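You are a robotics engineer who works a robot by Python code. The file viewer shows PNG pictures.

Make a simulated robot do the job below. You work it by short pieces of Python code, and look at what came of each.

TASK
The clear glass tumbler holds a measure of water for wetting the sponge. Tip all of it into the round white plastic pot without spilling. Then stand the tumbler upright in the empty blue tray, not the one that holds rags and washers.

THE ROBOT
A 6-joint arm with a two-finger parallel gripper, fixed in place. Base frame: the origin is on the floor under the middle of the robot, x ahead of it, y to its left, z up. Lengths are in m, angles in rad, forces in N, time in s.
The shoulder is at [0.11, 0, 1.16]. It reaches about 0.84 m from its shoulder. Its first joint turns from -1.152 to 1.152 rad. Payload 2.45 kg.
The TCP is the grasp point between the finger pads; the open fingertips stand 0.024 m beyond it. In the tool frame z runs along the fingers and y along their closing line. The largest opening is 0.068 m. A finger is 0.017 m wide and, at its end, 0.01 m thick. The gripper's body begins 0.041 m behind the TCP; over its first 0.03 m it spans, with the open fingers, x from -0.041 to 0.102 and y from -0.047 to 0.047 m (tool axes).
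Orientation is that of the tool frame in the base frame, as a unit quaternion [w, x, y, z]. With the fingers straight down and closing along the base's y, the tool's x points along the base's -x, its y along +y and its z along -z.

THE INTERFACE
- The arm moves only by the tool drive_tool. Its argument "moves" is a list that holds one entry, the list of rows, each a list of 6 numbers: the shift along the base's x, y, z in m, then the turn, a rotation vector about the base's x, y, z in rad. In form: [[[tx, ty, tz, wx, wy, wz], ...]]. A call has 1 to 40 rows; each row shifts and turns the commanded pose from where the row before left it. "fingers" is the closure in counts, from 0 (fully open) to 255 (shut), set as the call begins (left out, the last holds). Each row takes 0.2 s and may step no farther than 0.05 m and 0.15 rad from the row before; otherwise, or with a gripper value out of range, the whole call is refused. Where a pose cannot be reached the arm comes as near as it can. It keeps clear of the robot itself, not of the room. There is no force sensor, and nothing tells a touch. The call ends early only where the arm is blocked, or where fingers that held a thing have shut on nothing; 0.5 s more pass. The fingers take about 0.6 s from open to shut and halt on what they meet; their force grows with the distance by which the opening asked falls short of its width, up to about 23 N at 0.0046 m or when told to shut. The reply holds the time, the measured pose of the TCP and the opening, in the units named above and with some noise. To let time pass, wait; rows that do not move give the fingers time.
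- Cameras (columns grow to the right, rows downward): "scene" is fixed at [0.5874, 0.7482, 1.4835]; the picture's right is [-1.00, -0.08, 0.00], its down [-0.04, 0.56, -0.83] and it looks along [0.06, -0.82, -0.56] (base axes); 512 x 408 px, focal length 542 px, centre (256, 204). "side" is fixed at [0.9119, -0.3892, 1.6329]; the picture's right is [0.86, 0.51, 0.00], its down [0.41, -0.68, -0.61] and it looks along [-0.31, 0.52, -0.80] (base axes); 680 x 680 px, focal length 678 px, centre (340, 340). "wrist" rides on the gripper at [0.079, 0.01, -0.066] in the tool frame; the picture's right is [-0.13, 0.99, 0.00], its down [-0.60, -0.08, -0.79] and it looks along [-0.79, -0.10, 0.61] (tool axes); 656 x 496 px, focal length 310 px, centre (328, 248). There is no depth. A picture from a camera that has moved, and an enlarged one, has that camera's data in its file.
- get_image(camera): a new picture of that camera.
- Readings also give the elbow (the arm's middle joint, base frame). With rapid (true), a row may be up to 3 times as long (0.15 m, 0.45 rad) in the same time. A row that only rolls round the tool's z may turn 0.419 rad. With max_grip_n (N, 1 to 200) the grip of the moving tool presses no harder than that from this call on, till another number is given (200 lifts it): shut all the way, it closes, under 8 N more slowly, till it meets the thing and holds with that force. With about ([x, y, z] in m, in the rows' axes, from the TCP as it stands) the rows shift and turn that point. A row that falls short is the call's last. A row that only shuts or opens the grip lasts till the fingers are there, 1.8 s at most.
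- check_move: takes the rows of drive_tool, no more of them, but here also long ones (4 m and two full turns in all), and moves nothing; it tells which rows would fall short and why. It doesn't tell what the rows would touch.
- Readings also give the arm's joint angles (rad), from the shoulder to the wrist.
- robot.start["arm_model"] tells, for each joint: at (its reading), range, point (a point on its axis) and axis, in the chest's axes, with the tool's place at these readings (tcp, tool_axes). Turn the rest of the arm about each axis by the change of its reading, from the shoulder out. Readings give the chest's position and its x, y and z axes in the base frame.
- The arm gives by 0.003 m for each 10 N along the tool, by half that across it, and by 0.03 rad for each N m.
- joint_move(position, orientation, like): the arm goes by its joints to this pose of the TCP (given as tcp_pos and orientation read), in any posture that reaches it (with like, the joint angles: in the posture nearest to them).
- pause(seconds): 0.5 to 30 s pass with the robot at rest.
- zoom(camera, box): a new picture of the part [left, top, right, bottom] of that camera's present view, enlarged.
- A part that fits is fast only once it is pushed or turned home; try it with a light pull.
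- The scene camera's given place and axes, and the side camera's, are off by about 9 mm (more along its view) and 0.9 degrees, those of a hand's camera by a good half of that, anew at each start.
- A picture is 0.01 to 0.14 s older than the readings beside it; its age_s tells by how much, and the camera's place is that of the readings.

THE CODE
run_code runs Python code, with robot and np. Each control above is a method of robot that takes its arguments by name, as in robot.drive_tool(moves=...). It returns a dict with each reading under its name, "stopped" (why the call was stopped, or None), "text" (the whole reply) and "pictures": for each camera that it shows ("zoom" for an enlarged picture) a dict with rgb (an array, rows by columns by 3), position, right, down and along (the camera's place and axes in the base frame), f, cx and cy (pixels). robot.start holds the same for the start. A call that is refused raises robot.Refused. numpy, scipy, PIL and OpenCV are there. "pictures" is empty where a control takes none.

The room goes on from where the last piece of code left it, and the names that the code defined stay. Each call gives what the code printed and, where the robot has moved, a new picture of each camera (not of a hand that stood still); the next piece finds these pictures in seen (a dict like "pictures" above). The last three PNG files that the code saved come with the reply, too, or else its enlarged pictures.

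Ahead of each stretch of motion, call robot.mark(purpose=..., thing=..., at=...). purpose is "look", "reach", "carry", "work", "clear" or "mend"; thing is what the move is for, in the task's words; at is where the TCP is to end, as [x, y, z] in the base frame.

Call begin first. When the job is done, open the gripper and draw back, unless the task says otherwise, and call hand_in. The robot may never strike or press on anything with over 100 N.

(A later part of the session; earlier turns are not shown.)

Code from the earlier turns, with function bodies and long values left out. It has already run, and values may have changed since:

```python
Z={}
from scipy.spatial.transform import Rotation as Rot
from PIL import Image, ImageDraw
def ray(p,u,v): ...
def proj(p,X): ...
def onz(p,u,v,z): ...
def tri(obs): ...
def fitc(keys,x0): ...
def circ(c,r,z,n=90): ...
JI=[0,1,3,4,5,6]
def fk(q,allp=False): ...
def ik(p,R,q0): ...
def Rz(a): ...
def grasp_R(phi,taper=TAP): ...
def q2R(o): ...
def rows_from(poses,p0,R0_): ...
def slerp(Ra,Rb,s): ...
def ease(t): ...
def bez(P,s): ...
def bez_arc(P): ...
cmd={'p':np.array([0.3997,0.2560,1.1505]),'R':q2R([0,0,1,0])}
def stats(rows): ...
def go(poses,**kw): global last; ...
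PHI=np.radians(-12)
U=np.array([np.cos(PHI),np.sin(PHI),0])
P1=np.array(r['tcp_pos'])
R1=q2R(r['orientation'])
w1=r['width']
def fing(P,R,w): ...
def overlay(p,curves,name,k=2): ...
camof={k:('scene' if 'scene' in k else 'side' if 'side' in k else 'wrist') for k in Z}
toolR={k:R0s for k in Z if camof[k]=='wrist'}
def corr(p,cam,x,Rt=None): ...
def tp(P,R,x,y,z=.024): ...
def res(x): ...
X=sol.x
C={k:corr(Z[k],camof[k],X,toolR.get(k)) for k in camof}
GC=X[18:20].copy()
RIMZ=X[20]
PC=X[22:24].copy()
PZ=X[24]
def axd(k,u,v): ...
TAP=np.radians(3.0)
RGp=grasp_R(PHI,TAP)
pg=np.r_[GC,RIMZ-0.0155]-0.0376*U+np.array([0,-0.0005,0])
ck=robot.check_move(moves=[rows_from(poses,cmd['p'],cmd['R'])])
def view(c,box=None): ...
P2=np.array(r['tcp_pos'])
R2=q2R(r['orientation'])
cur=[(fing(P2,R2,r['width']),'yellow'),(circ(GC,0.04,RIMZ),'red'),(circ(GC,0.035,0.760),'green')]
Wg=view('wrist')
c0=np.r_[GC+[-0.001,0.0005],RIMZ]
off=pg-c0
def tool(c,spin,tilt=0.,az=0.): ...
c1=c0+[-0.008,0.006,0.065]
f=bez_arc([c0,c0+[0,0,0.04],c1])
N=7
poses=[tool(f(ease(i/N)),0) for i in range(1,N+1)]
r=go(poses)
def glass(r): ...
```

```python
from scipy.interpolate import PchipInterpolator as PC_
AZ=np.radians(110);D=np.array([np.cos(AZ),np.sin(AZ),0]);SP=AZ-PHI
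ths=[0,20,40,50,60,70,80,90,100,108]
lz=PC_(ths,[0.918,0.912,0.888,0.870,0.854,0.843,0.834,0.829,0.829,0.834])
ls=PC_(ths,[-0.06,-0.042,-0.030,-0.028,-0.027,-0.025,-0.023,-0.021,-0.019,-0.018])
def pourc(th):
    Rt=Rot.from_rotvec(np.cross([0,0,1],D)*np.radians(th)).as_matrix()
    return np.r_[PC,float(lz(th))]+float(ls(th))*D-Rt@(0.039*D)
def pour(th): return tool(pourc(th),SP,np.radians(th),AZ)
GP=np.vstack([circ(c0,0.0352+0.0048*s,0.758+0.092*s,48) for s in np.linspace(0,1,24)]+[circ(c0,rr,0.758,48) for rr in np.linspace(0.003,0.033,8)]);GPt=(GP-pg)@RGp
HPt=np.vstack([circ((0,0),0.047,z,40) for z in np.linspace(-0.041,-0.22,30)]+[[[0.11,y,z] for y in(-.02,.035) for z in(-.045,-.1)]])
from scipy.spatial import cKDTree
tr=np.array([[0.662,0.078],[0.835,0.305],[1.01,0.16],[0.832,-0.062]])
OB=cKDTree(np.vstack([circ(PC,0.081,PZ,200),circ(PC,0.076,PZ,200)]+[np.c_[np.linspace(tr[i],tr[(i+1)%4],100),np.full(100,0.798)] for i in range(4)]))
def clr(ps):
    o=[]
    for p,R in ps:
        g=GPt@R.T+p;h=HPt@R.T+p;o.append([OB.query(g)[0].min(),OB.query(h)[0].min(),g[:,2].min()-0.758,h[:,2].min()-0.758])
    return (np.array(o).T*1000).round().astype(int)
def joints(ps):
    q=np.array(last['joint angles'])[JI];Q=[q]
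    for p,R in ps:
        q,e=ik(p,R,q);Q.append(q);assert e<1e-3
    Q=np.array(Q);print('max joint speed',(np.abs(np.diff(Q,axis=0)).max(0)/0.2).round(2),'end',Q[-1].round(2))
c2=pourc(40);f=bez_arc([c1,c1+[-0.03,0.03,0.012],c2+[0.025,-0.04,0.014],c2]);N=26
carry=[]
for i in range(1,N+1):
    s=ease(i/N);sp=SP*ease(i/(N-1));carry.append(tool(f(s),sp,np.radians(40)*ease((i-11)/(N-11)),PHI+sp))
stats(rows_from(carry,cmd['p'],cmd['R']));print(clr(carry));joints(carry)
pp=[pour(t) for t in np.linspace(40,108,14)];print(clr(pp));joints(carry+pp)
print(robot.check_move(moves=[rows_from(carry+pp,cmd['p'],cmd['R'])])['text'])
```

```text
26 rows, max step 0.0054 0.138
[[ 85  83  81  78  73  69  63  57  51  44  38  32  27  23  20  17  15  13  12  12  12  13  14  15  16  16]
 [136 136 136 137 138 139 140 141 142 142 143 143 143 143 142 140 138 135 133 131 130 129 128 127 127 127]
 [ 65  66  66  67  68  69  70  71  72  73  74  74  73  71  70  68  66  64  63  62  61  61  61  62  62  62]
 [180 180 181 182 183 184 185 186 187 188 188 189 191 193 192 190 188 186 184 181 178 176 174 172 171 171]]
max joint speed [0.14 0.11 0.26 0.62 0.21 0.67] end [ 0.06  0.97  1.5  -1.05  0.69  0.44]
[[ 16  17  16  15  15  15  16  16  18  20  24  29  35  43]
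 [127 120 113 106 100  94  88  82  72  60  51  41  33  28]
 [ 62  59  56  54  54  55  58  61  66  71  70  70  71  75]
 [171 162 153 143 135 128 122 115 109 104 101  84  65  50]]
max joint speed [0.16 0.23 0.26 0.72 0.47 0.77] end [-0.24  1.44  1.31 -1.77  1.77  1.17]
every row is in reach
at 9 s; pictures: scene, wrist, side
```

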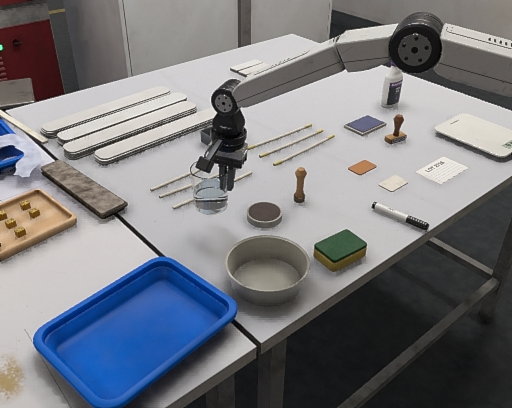

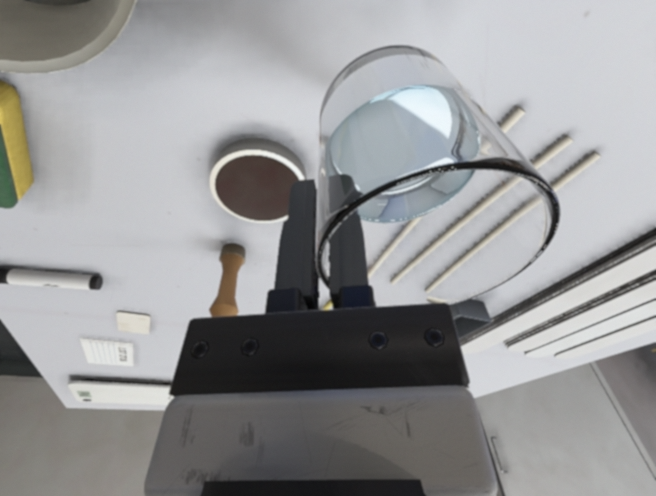

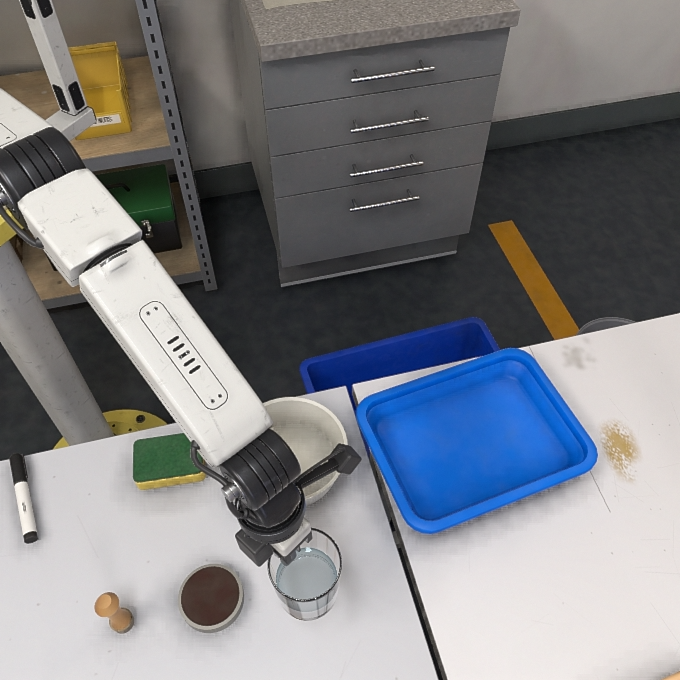

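```python
robot.mark(purpose='carry',thing='clear glass tumbler',at=[float(v) for v in carry[-1][0]])
r=go(carry)
potc=[(circ(PC,0.0807,PZ),'blue'),(circ(PC,0.002,0.762,12),'blue')]
overlay(view('wrist'),glass(r)+potc,'o1.png');overlay(view('side',[200,380,380,560]),glass(r)+potc,'o2.png')
```

```text
26 rows, max step 0.0054 0.138
t: 15.0
tcp_pos: [0.6594, -0.1286, 0.9249]
orientation: [0.055, -0.163, 0.934, -0.312]
width: 0.0046
joint angles: [0.056, 0.972, 0.0, 1.494, -1.051, 0.691, 0.442]
elbow: [0.388, -0.0163, 1.3167]
joints allow a turn about the tool's z of: [2.443, -3.316]
chest position: [0.1101, -0.0005, 1.1598]
chest axes: [[1.0, 0.0, -0.0001], [0.0, 1.0, 0.0], [0.0001, 0.0, 1.0]]
stopped None err [-0.0001  0.0009  0.0003] [ 0.0011 -0.0007 -0.0032]
at 16 s; pictures: scene, wrist, side, o1.png, o2.png
```

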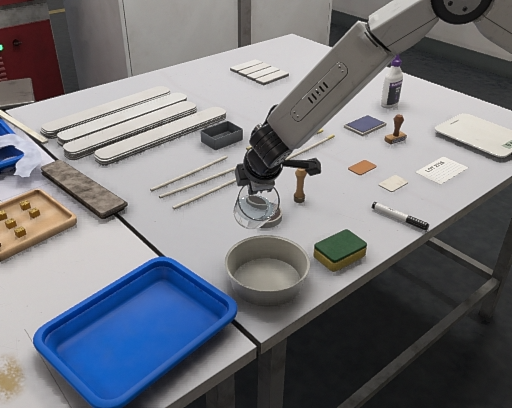

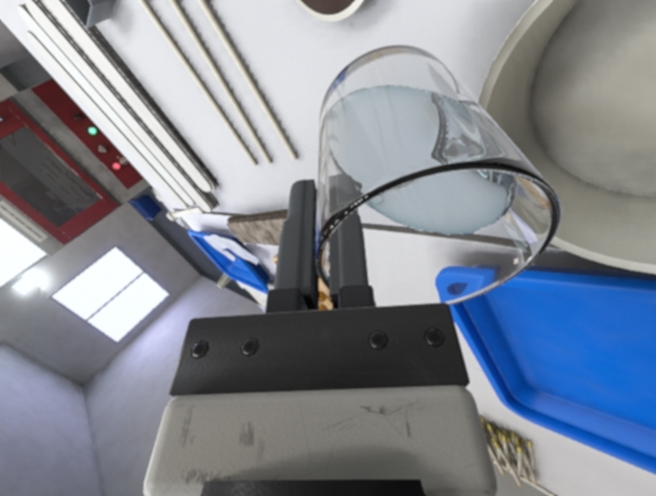

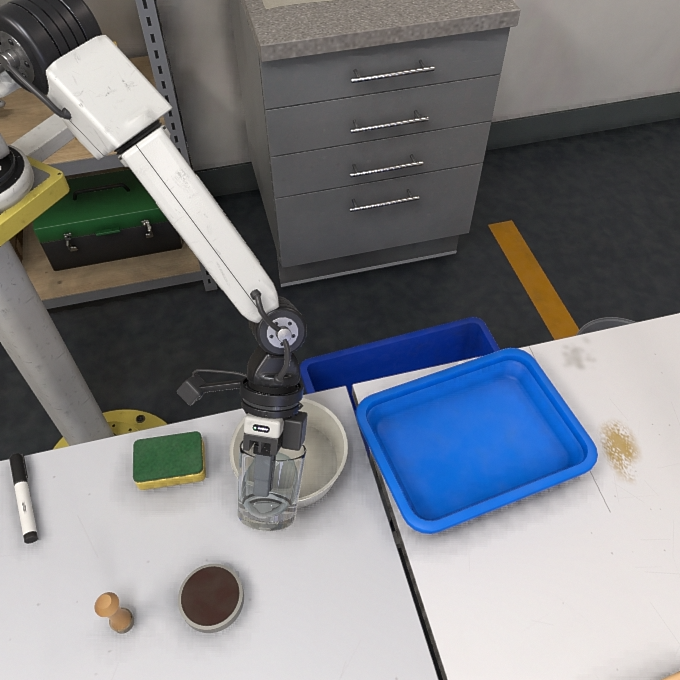

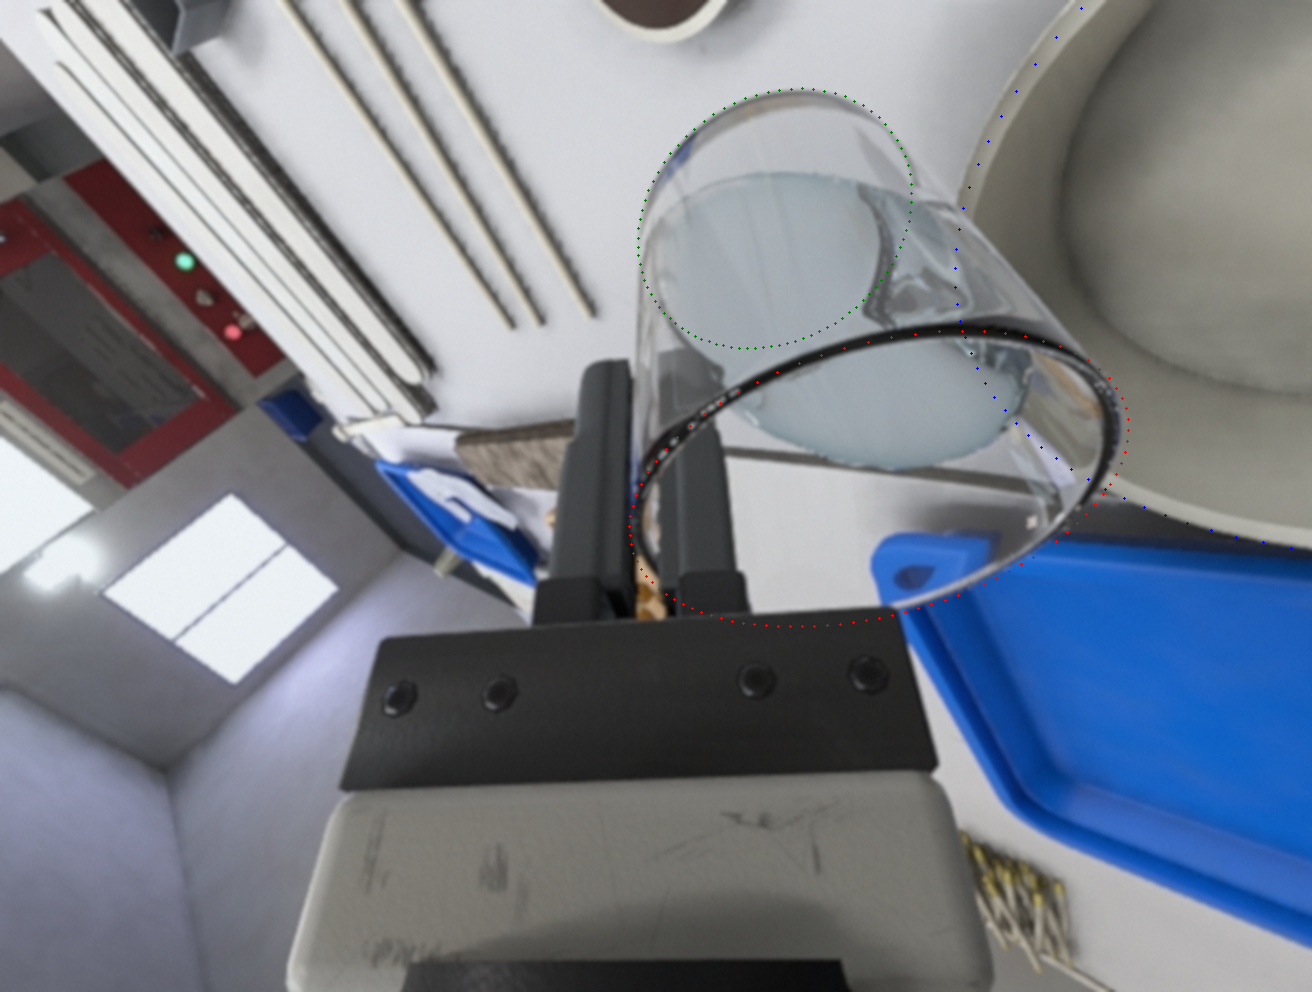

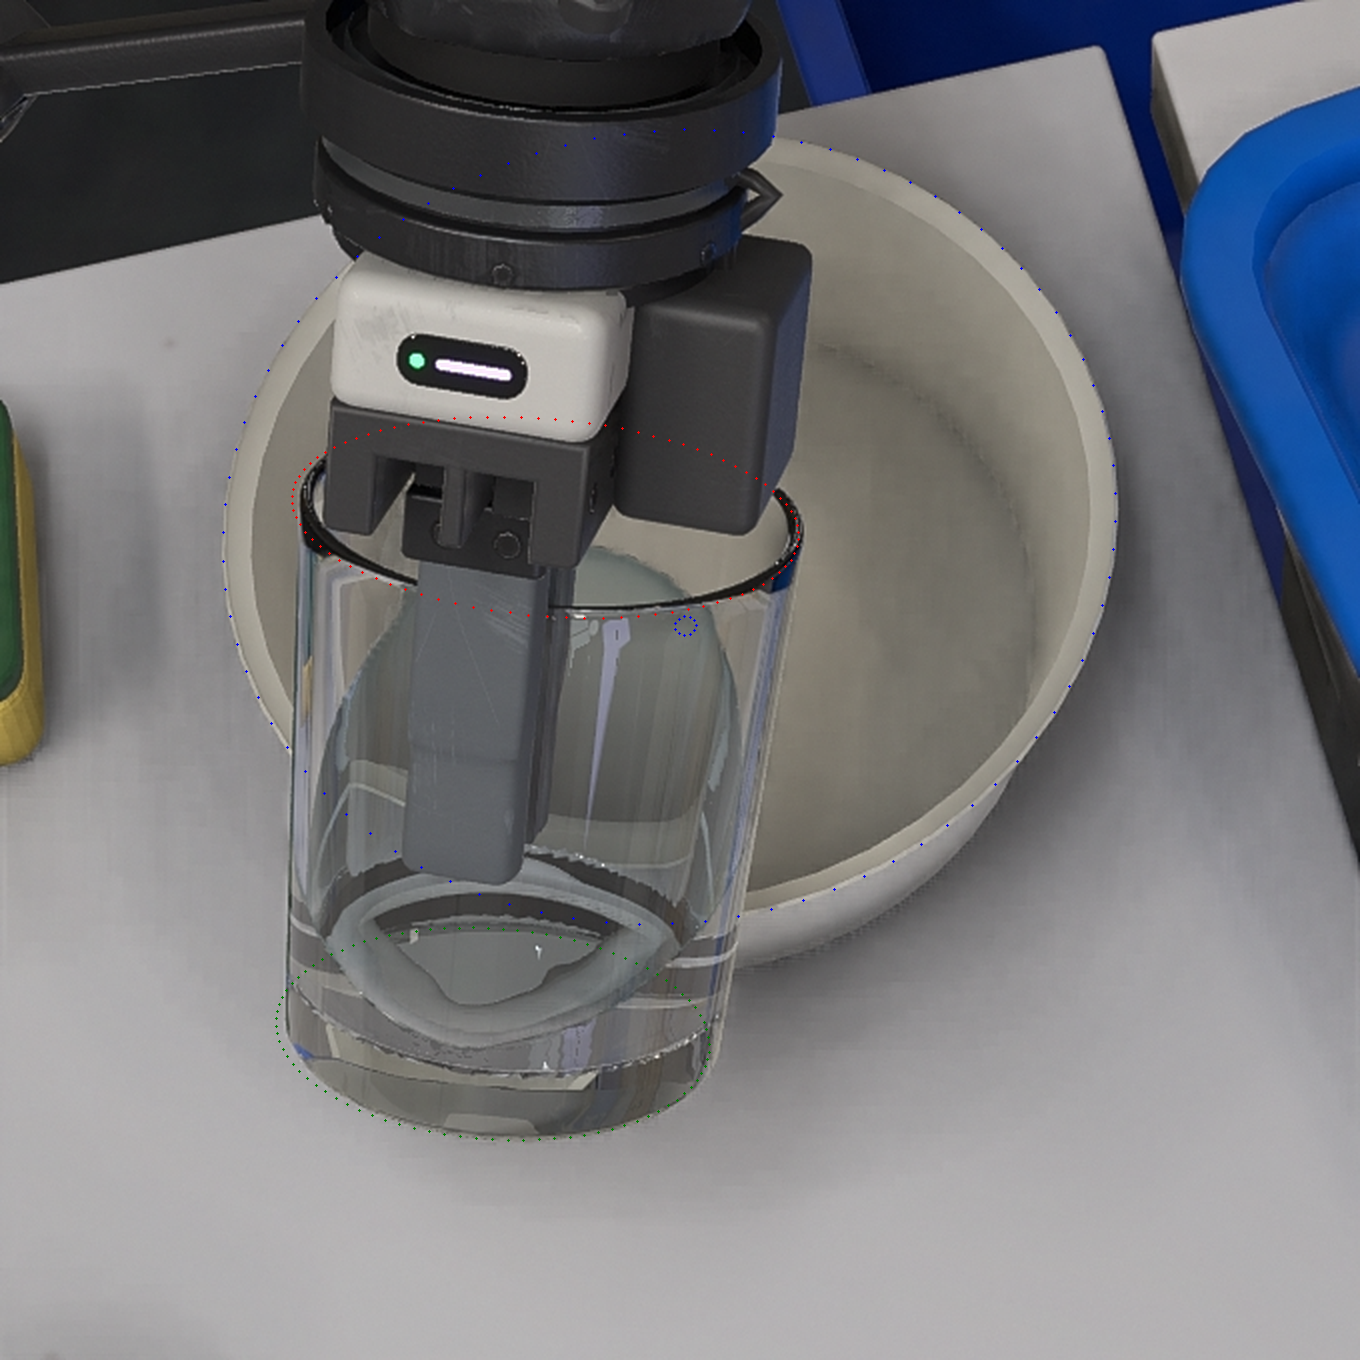

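```python
rate=np.interp(np.arange(34),[0,2,5,22,27,30,33],[0.8,2.4,2.0,1.8,2.8,2.6,0.6]);tt=40+np.cumsum(rate)/rate.sum()*68
print(tt.round(1))
poses=[pour(t) for t in tt];poses+=[poses[-1]]*5
robot.mark(purpose='work',thing='water from the tumbler into the round white plastic pot',at=[float(v) for v in poses[-1][0]])
r=go(poses)
a_=view('wrist',[290,20,656,330]);b_=view('side',[200,370,380,550]);c_=view('scene',[200,190,340,320])
```

```text
[ 40.8  42.4  44.9  47.2  49.3  51.3  53.3  55.3  57.3  59.3  61.3  63.2  65.2  67.1  69.   70.9  72.8  74.7  76.6  78.4  80.3  82.1  83.9  85.9  88.2  90.6
  93.2  96.1  98.8 101.5 104.2 106.1 107.4 108. ]
39 rows, max step 0.0044 0.049
t: 23.4
tcp_pos: [0.6298, -0.0469, 0.91]
orientation: [-0.137, 0.105, -0.601, 0.78]
width: 0.0045
joint angles: [-0.244, 1.445, 0.0, 1.306, -1.766, 1.768, 1.173]
elbow: [0.4186, 0.0784, 1.1719]
joints allow a turn about the tool's z of: [1.745, -4.189]
chest position: [0.11, -0.0005, 1.1598]
chest axes: [[1.0, 0.0, 0.0], [0.0, 1.0, 0.0], [0.0, 0.0, 1.0]]
stopped None err [ 0.0005 -0.0004 -0.0005] [ 0.0039  0.0005 -0.002 ]
at 23 s; pictures: scene, wrist, side, 038_zoom.png, 039_zoom.png, 040_zoom.png
```

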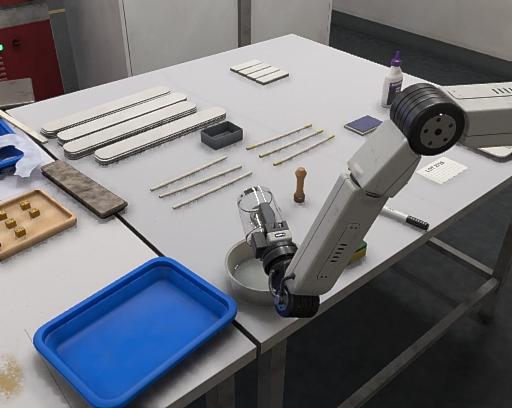

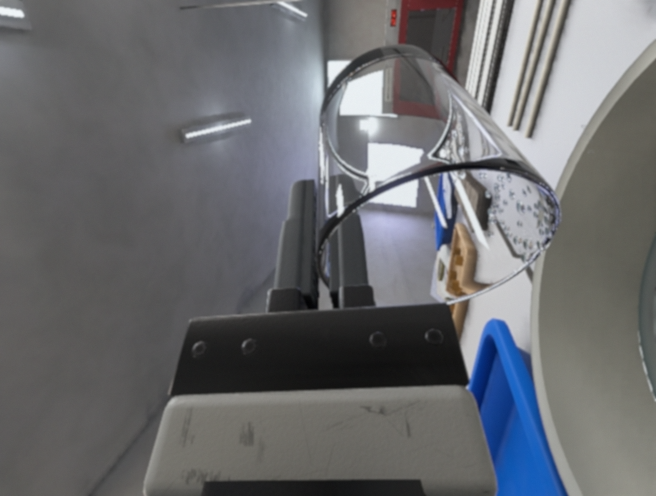

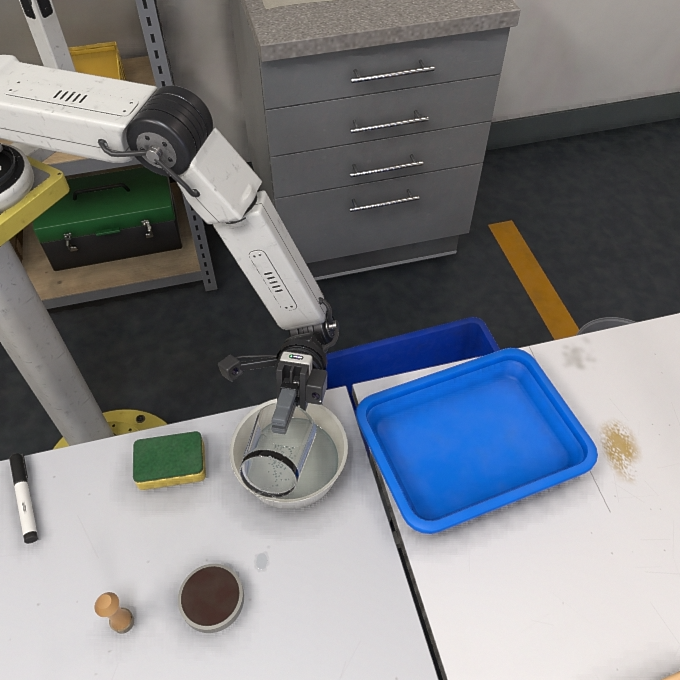

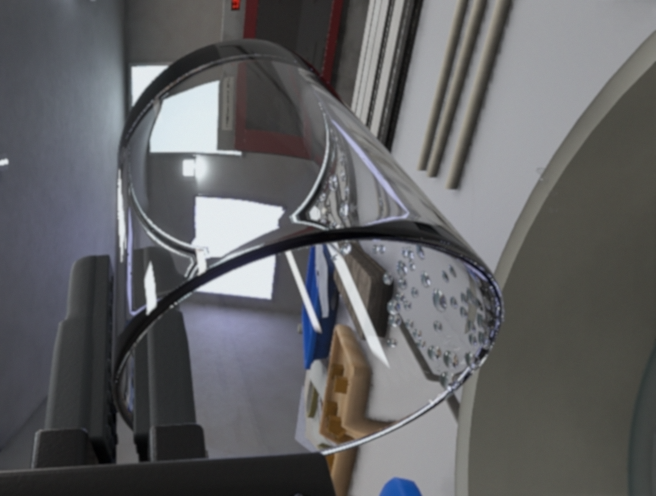

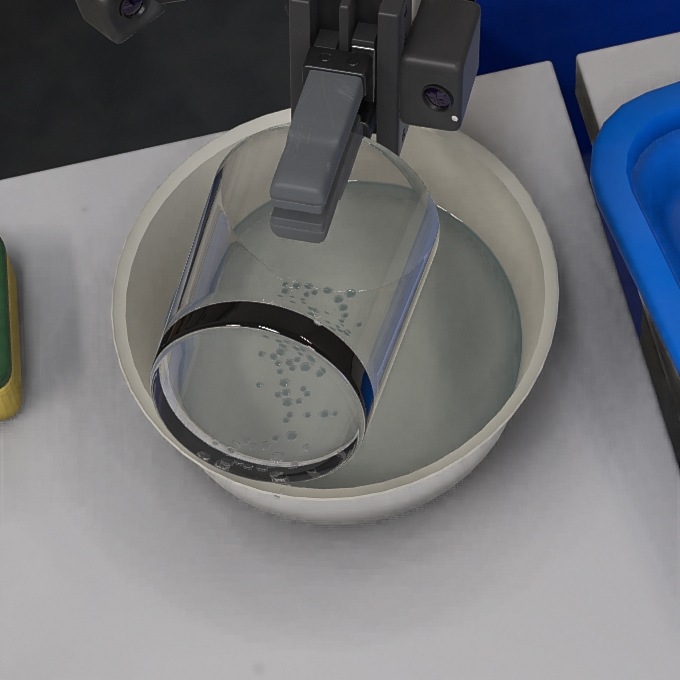

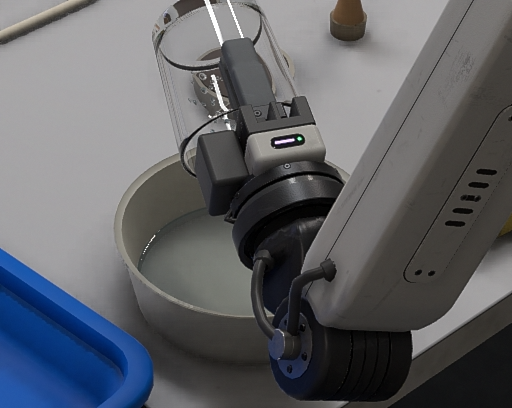

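```python
sp_=view('side',[205,490,325,610])
print(onz(C['S0_side'],262,561,0.758))
for nm,a,b in [('c1',(40,235),(478,185)),('c3',(642,398),(20,250)),('c4',(190,568),(315,65))]:
    print(nm,tri([(C['t_side'],*a),(C['t_scene'],*b)]))
fl=np.array([onz(C['t_side'],*a,0.761) for a in [(90,293),(428,172),(580,400),(215,535)]]);print(fl.round(3))
print([onz(C['t_scene'],*a,0.761).round(3) for a in [(72,278),(312,116)]])
TC=np.array([0.787,0.092])
ed=np.vstack([np.linspace(fl[i],fl[(i+1)%4],40) for i in range(4)])
Image.fromarray(sp_['rgb']).save('o1.png')
overlay(C['t_side'],[(ed,'yellow'),(circ(TC,0.0355,0.761),'white')],'o2.png',1)
overlay(C['t_scene'],[(ed,'yellow'),(circ(TC,0.0355,0.761),'white')],'o3.png',2)
```

```text
[ 0.66900368 -0.1740616   0.758     ]
c1 (array([0.67241051, 0.0817762 , 0.79850516]), [np.float64(0.0014298265344516818), np.float64(0.0014298265344517295)])
c3 (array([0.99817902, 0.16340814, 0.78604889]), [np.float64(0.0009379244966087772), np.float64(0.0009379244966088663)])
c4 (array([ 0.82970081, -0.0490923 ,  0.79391012]), [np.float64(0.0013318425347805675), np.float64(0.00133184253478071)])
[[ 0.704  0.083  0.761]
 [ 0.841  0.261  0.761]
 [ 0.971  0.161  0.761]
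 [ 0.831 -0.013  0.761]]
[array([0.965, 0.165, 0.761]), array([ 0.828, -0.021,  0.761])]
at 23 s; pictures: o1.png, o2.png, o3.png
```

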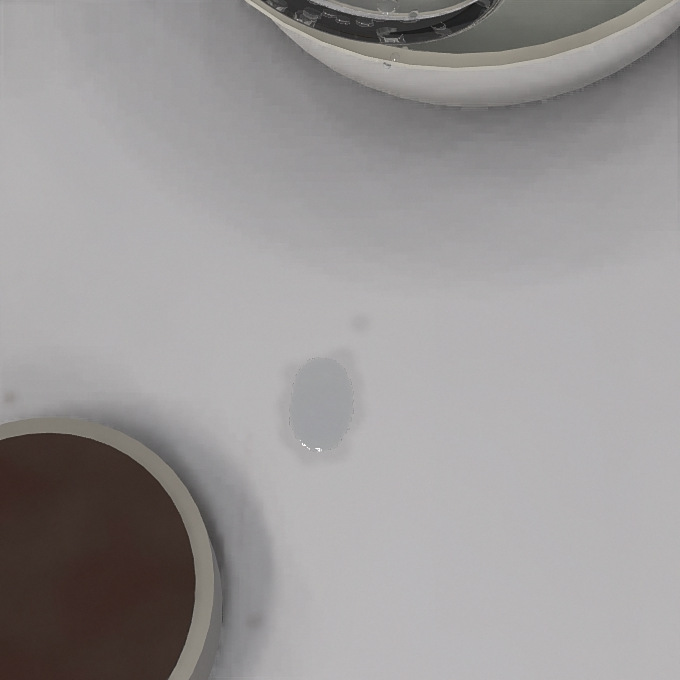

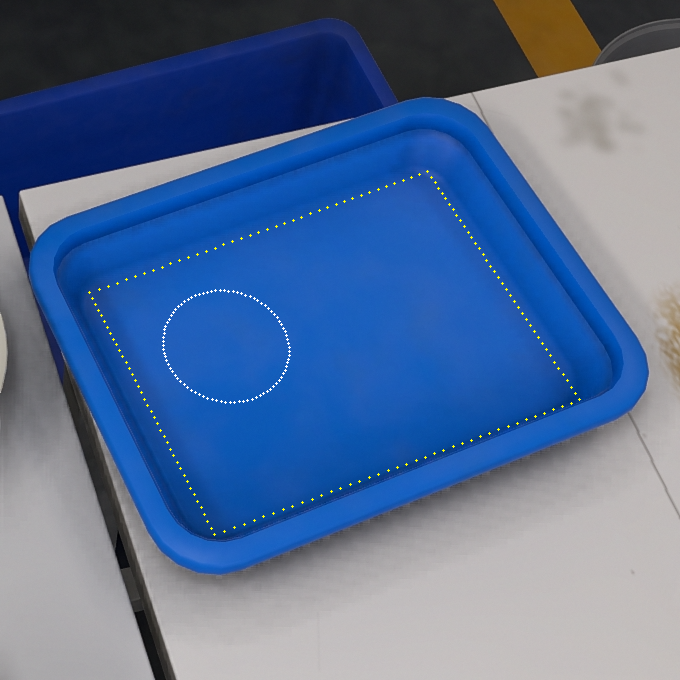

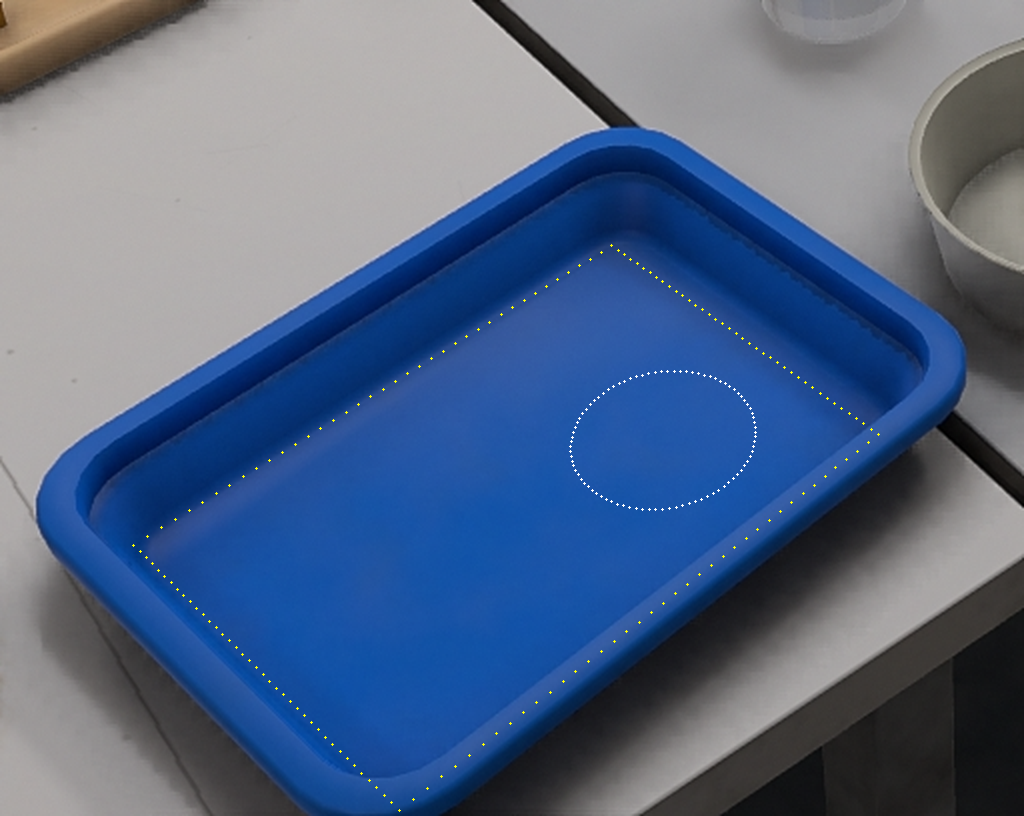

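```python
PHI2=np.radians(18);SP2=PHI2-PHI
ce=np.r_[TC,RIMZ+0.002];cs=pourc(108)
kt=[0,4,8,12,16,20,24,28,31,34,37]
kc=np.array([cs,pourc(98)+[0,0,0.008],pourc(70)+[0.006,0.008,0.018],[0.668,-0.05,0.922],[0.715,0.0,0.932],[0.757,0.054,0.928],[0.781,0.084,0.913],[0.787,0.092,0.886],[0.787,0.092,0.866],[0.787,0.092,0.8555],ce])
from scipy.interpolate import CubicSpline
fc=CubicSpline(kt,kc,bc_type='clamped')
back=[]
for i in range(1,38):
    sp=SP+(SP2-SP)*ease((i-7)/22)
    back.append(tool(fc(i),sp,np.radians(108)*(1-ease(i/23)),PHI+sp))
stats(rows_from(back,cmd['p'],cmd['R']));print(clr(back));joints(back)
print(np.array([b[0] for b in back]).round(4)[-12:])
print(robot.check_move(moves=[rows_from(back,cmd['p'],cmd['R'])])['text'])
```

```text
37 rows, max step 0.0183 0.155
[[ 43  42  40  39  39  40  41  41  40  37  31  27  27  26  25  26  31  36  39  41  40  44  48  51  53  54  54  55  55  54  54  53  53  53  53  53  53]
 [ 29  32  37  45  56  70  86 101 108 115 122 128 133 138 143 147 152 154 153 148 143 138 134 131 127 122 116 109 103  97  91  87  84  81  80  78  78]
 [ 75  75  76  78  82  87  90  87  85  82  80  78  77  76  76  76  76  76  76  76  74  72  68  63  57  51  43  36  29  22  16  12   8   6   4   2   2]
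 [ 52  58  68  82 101 118 127 137 147 157 167 175 183 189 193 196 198 199 199 197 193 188 183 178 172 165 158 151 144 137 131 126 123 120 119 117 117]]
max joint speed [0.1  0.28 0.51 0.96 0.53 0.61] end [-0.12  1.55  0.47  0.01  1.07  1.37]
[[0.7522 0.0755 0.885 ]
 [0.7526 0.0782 0.8779]
 [0.7527 0.0797 0.8705]
 [0.7527 0.0802 0.8632]
 [0.7527 0.0802 0.8564]
 [0.7526 0.08   0.8505]
 [0.7526 0.08   0.8459]
 [0.7526 0.08   0.8425]
 [0.7526 0.08   0.84  ]
 [0.7526 0.08   0.8381]
 [0.7526 0.08   0.8369]
 [0.7526 0.08   0.8364]]
every row is in reach
at 23 s; pictures: scene, wrist, side
```

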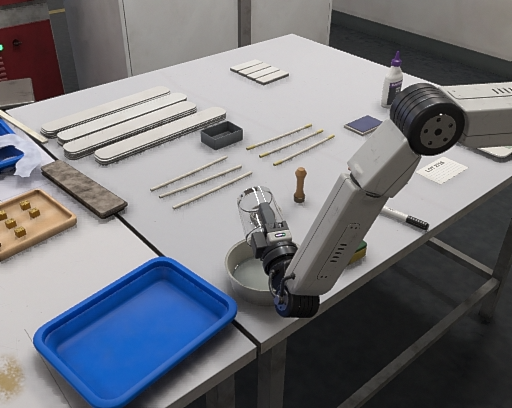

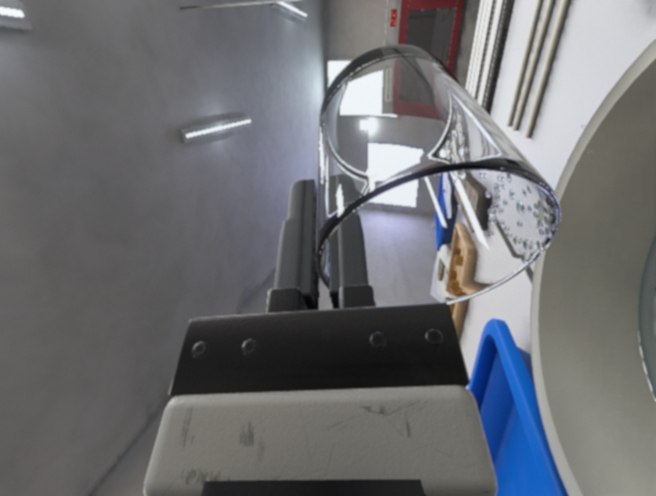

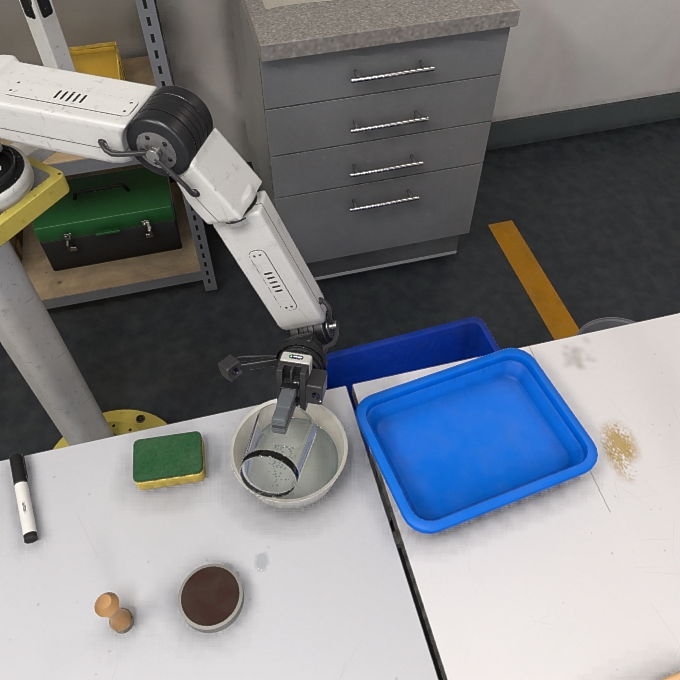

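```python
back=[]
for j in range(1,41):
    i=j*37/40;sp=SP+(SP2-SP)*ease((i-7)/22)
    back.append(tool(fc(i),sp,np.radians(108)*(1-ease(i/23)),PHI+sp))
robot.mark(purpose='carry',thing='clear glass tumbler to the empty blue tray',at=[float(v) for v in back[-1][0]])
r=go(back)
overlay(view('wrist'),glass(r),'o1.png');overlay(view('scene',[105,240,225,345]),glass(r),'o2.png');overlay(view('side',[370,380,510,520]),glass(r),'o3.png',1)
```

```text
40 rows, max step 0.0169 0.143
t: 31.8
tcp_pos: [0.7525, 0.081, 0.8386]
orientation: [0.016, 0.588, 0.809, 0.021]
width: 0.0045
joint angles: [-0.122, 1.552, 0.0, 0.464, 0.01, 1.073, 1.374]
elbow: [0.4255, 0.0408, 1.1369]
joints allow a turn about the tool's z of: [1.571, -4.363]
chest position: [0.11, -0.0005, 1.1598]
chest axes: [[1.0, 0.0, 0.0], [0.0, 1.0, 0.0], [0.0, 0.0, 1.0]]
stopped None err [-0.0001  0.001   0.0022] [-0.001  -0.0008 -0.0004]
at 32 s; pictures: scene, wrist, side, o1.png, o2.png, o3.png
```

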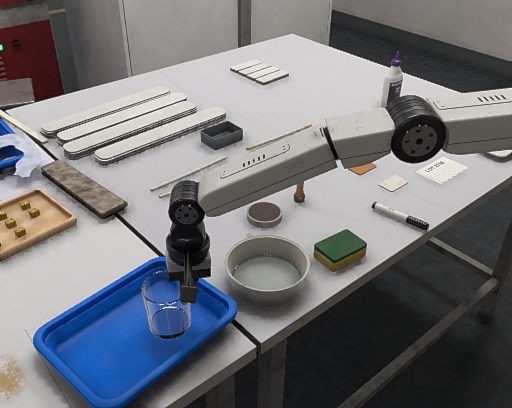

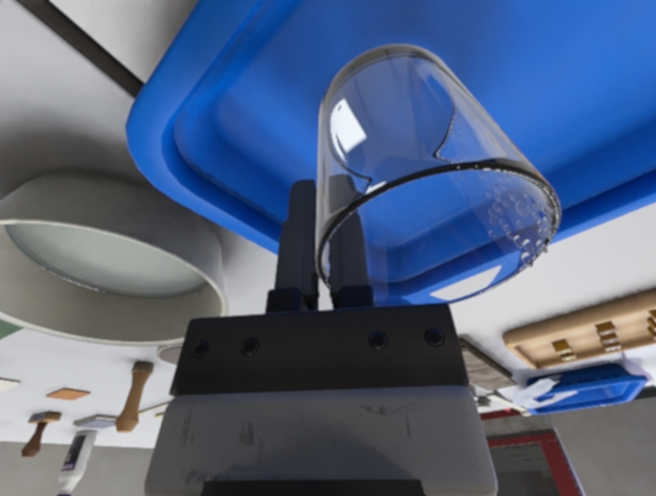

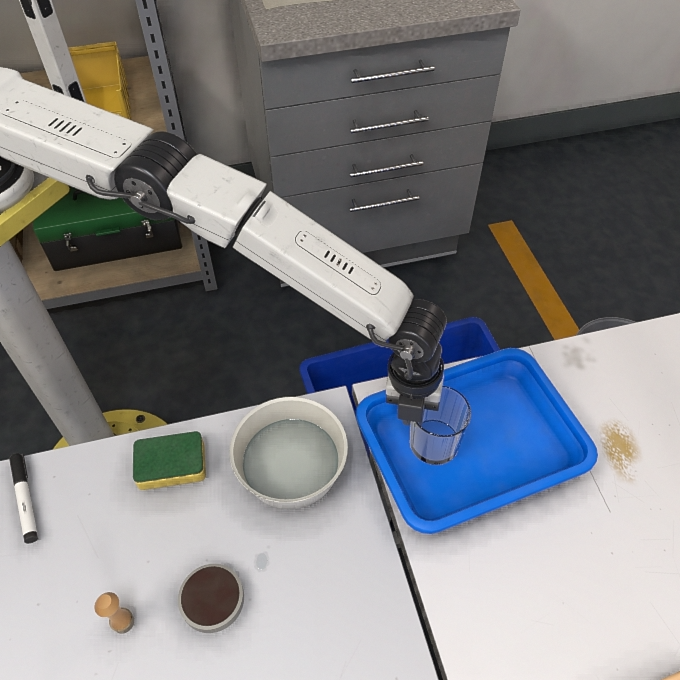

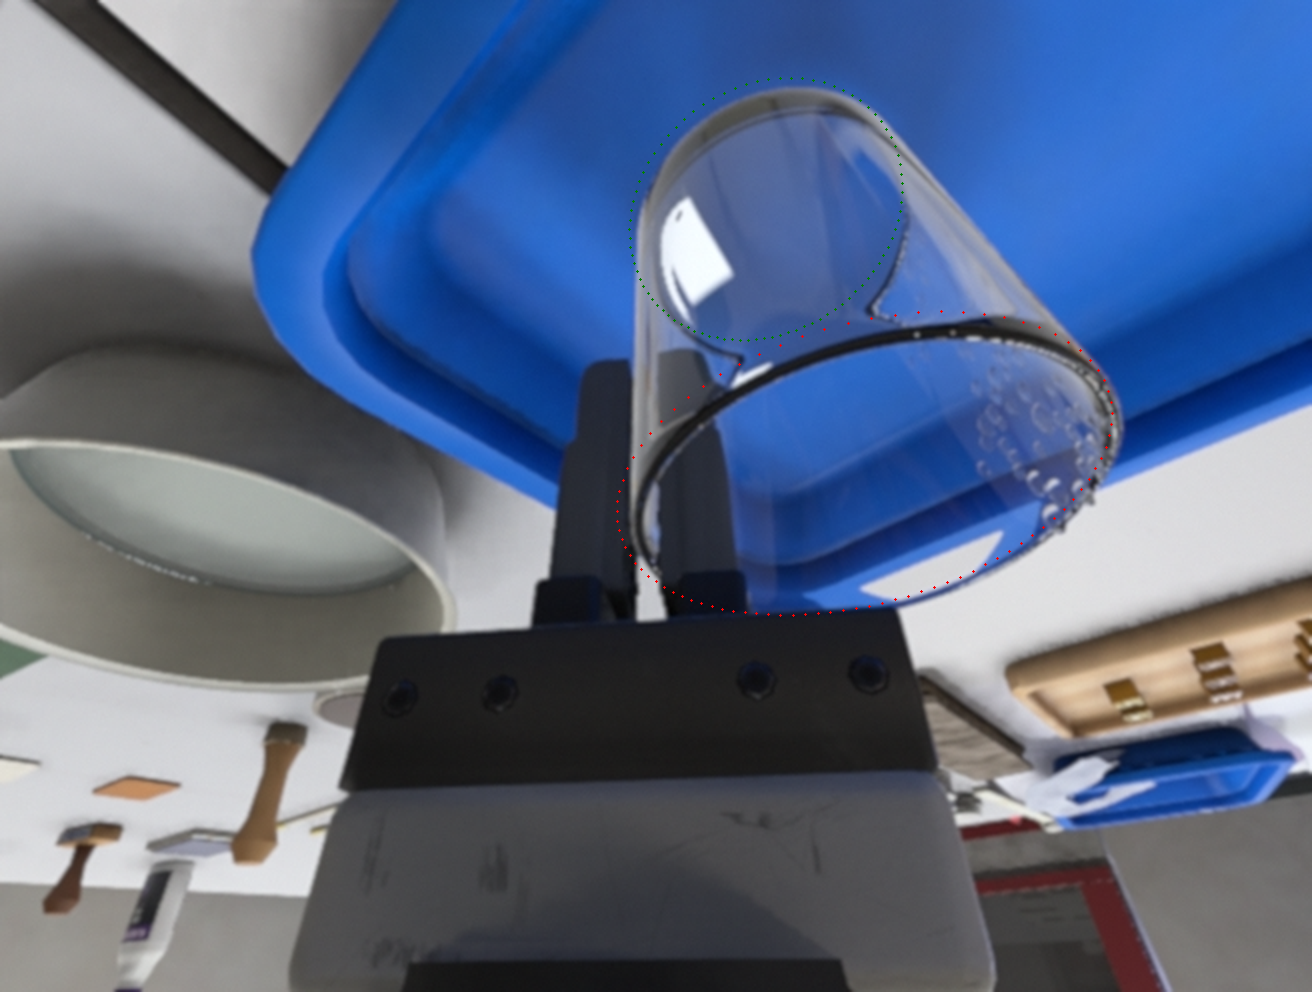

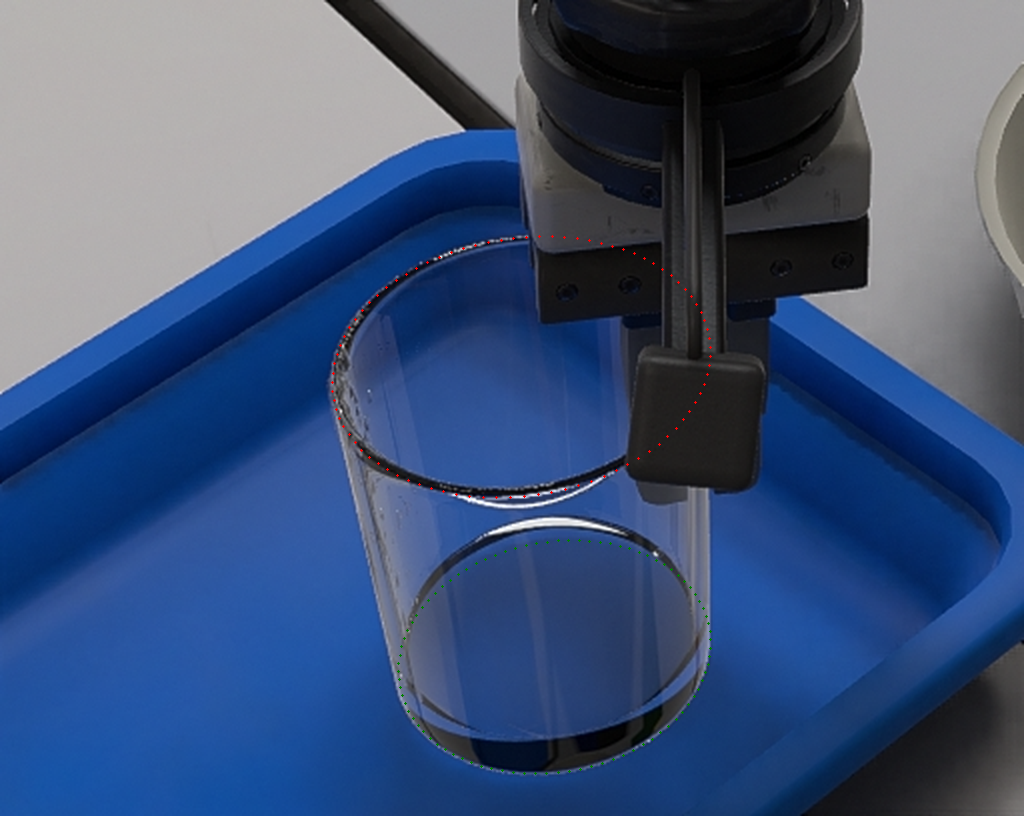

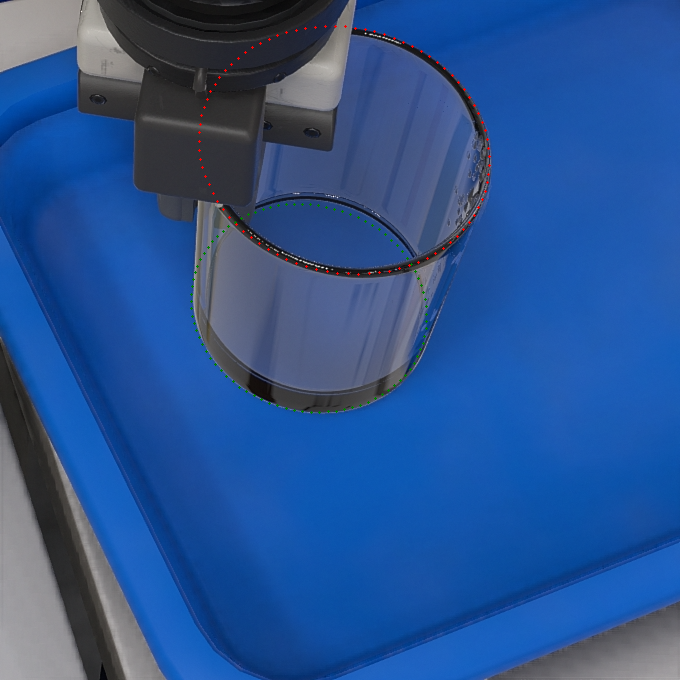

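```python
p_,R_=cmd['p'].copy(),cmd['R'].copy()
pe=p_+[-0.10,0.0,0.18]
robot.mark(purpose='clear',thing='clear glass tumbler',at=[float(v) for v in pe])
up=-R_[:,2]
r=go([(p_,R_)]*3+[(p_+up*h,R_) for h in(0.005,0.017,0.034,0.053,0.068)],fingers=140)
if r['stopped'] is None and r['width']>0.025:
    f=bez_arc([cmd['p'],cmd['p']+up*0.06,pe])
    r=go([(f(ease(i/7)),R_) for i in range(1,8)],fingers=0)
cur=[(circ(TC,0.04,RIMZ+0.004),'red'),(circ(TC,0.035,0.764),'green'),(circ(PC,0.0807,PZ),'red')]
overlay(view('scene',[110,190,330,365]),cur,'o1.png');overlay(view('side',[205,330,505,630]),cur,'o2.png')
```

```text
8 rows, max step 0.019 0.0
t: 34.0
tcp_pos: [0.7504, 0.0785, 0.9055]
orientation: [0.016, 0.588, 0.808, 0.022]
width: 0.0302
joint angles: [-0.12, 1.333, 0.0, 0.695, 0.01, 1.063, 1.372]
elbow: [0.4226, 0.038, 1.2071]
joints allow a turn about the tool's z of: [1.571, -4.363]
chest position: [0.11, -0.0005, 1.1598]
chest axes: [[1.0, 0.0, 0.0], [0.0, 1.0, 0.0], [0.0, 0.0, 1.0]]
stopped None err [ 0.0012 -0.0004  0.0012] [ 0.0007 -0.002  -0.0015]
7 rows, max step 0.0343 0.0
t: 35.8
tcp_pos: [0.6529, 0.0797, 1.0176]
orientation: [0.017, 0.588, 0.808, 0.022]
width: 0.0678
joint angles: [-0.143, 0.771, 0.0, 1.408, 0.01, 0.906, 1.393]
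elbow: [0.3473, 0.033, 1.3656]
joints allow a turn about the tool's z of: [1.571, -4.363]
chest position: [0.11, -0.0005, 1.1598]
chest axes: [[1.0, 0.0, 0.0], [0.0, 1.0, 0.0], [0.0, 0.0, 1.0]]
stopped None err [ 0.0003 -0.0003  0.0012] [-0.0005 -0.0036 -0.0016]
at 36 s; pictures: scene, wrist, side, o1.png, o2.png
```

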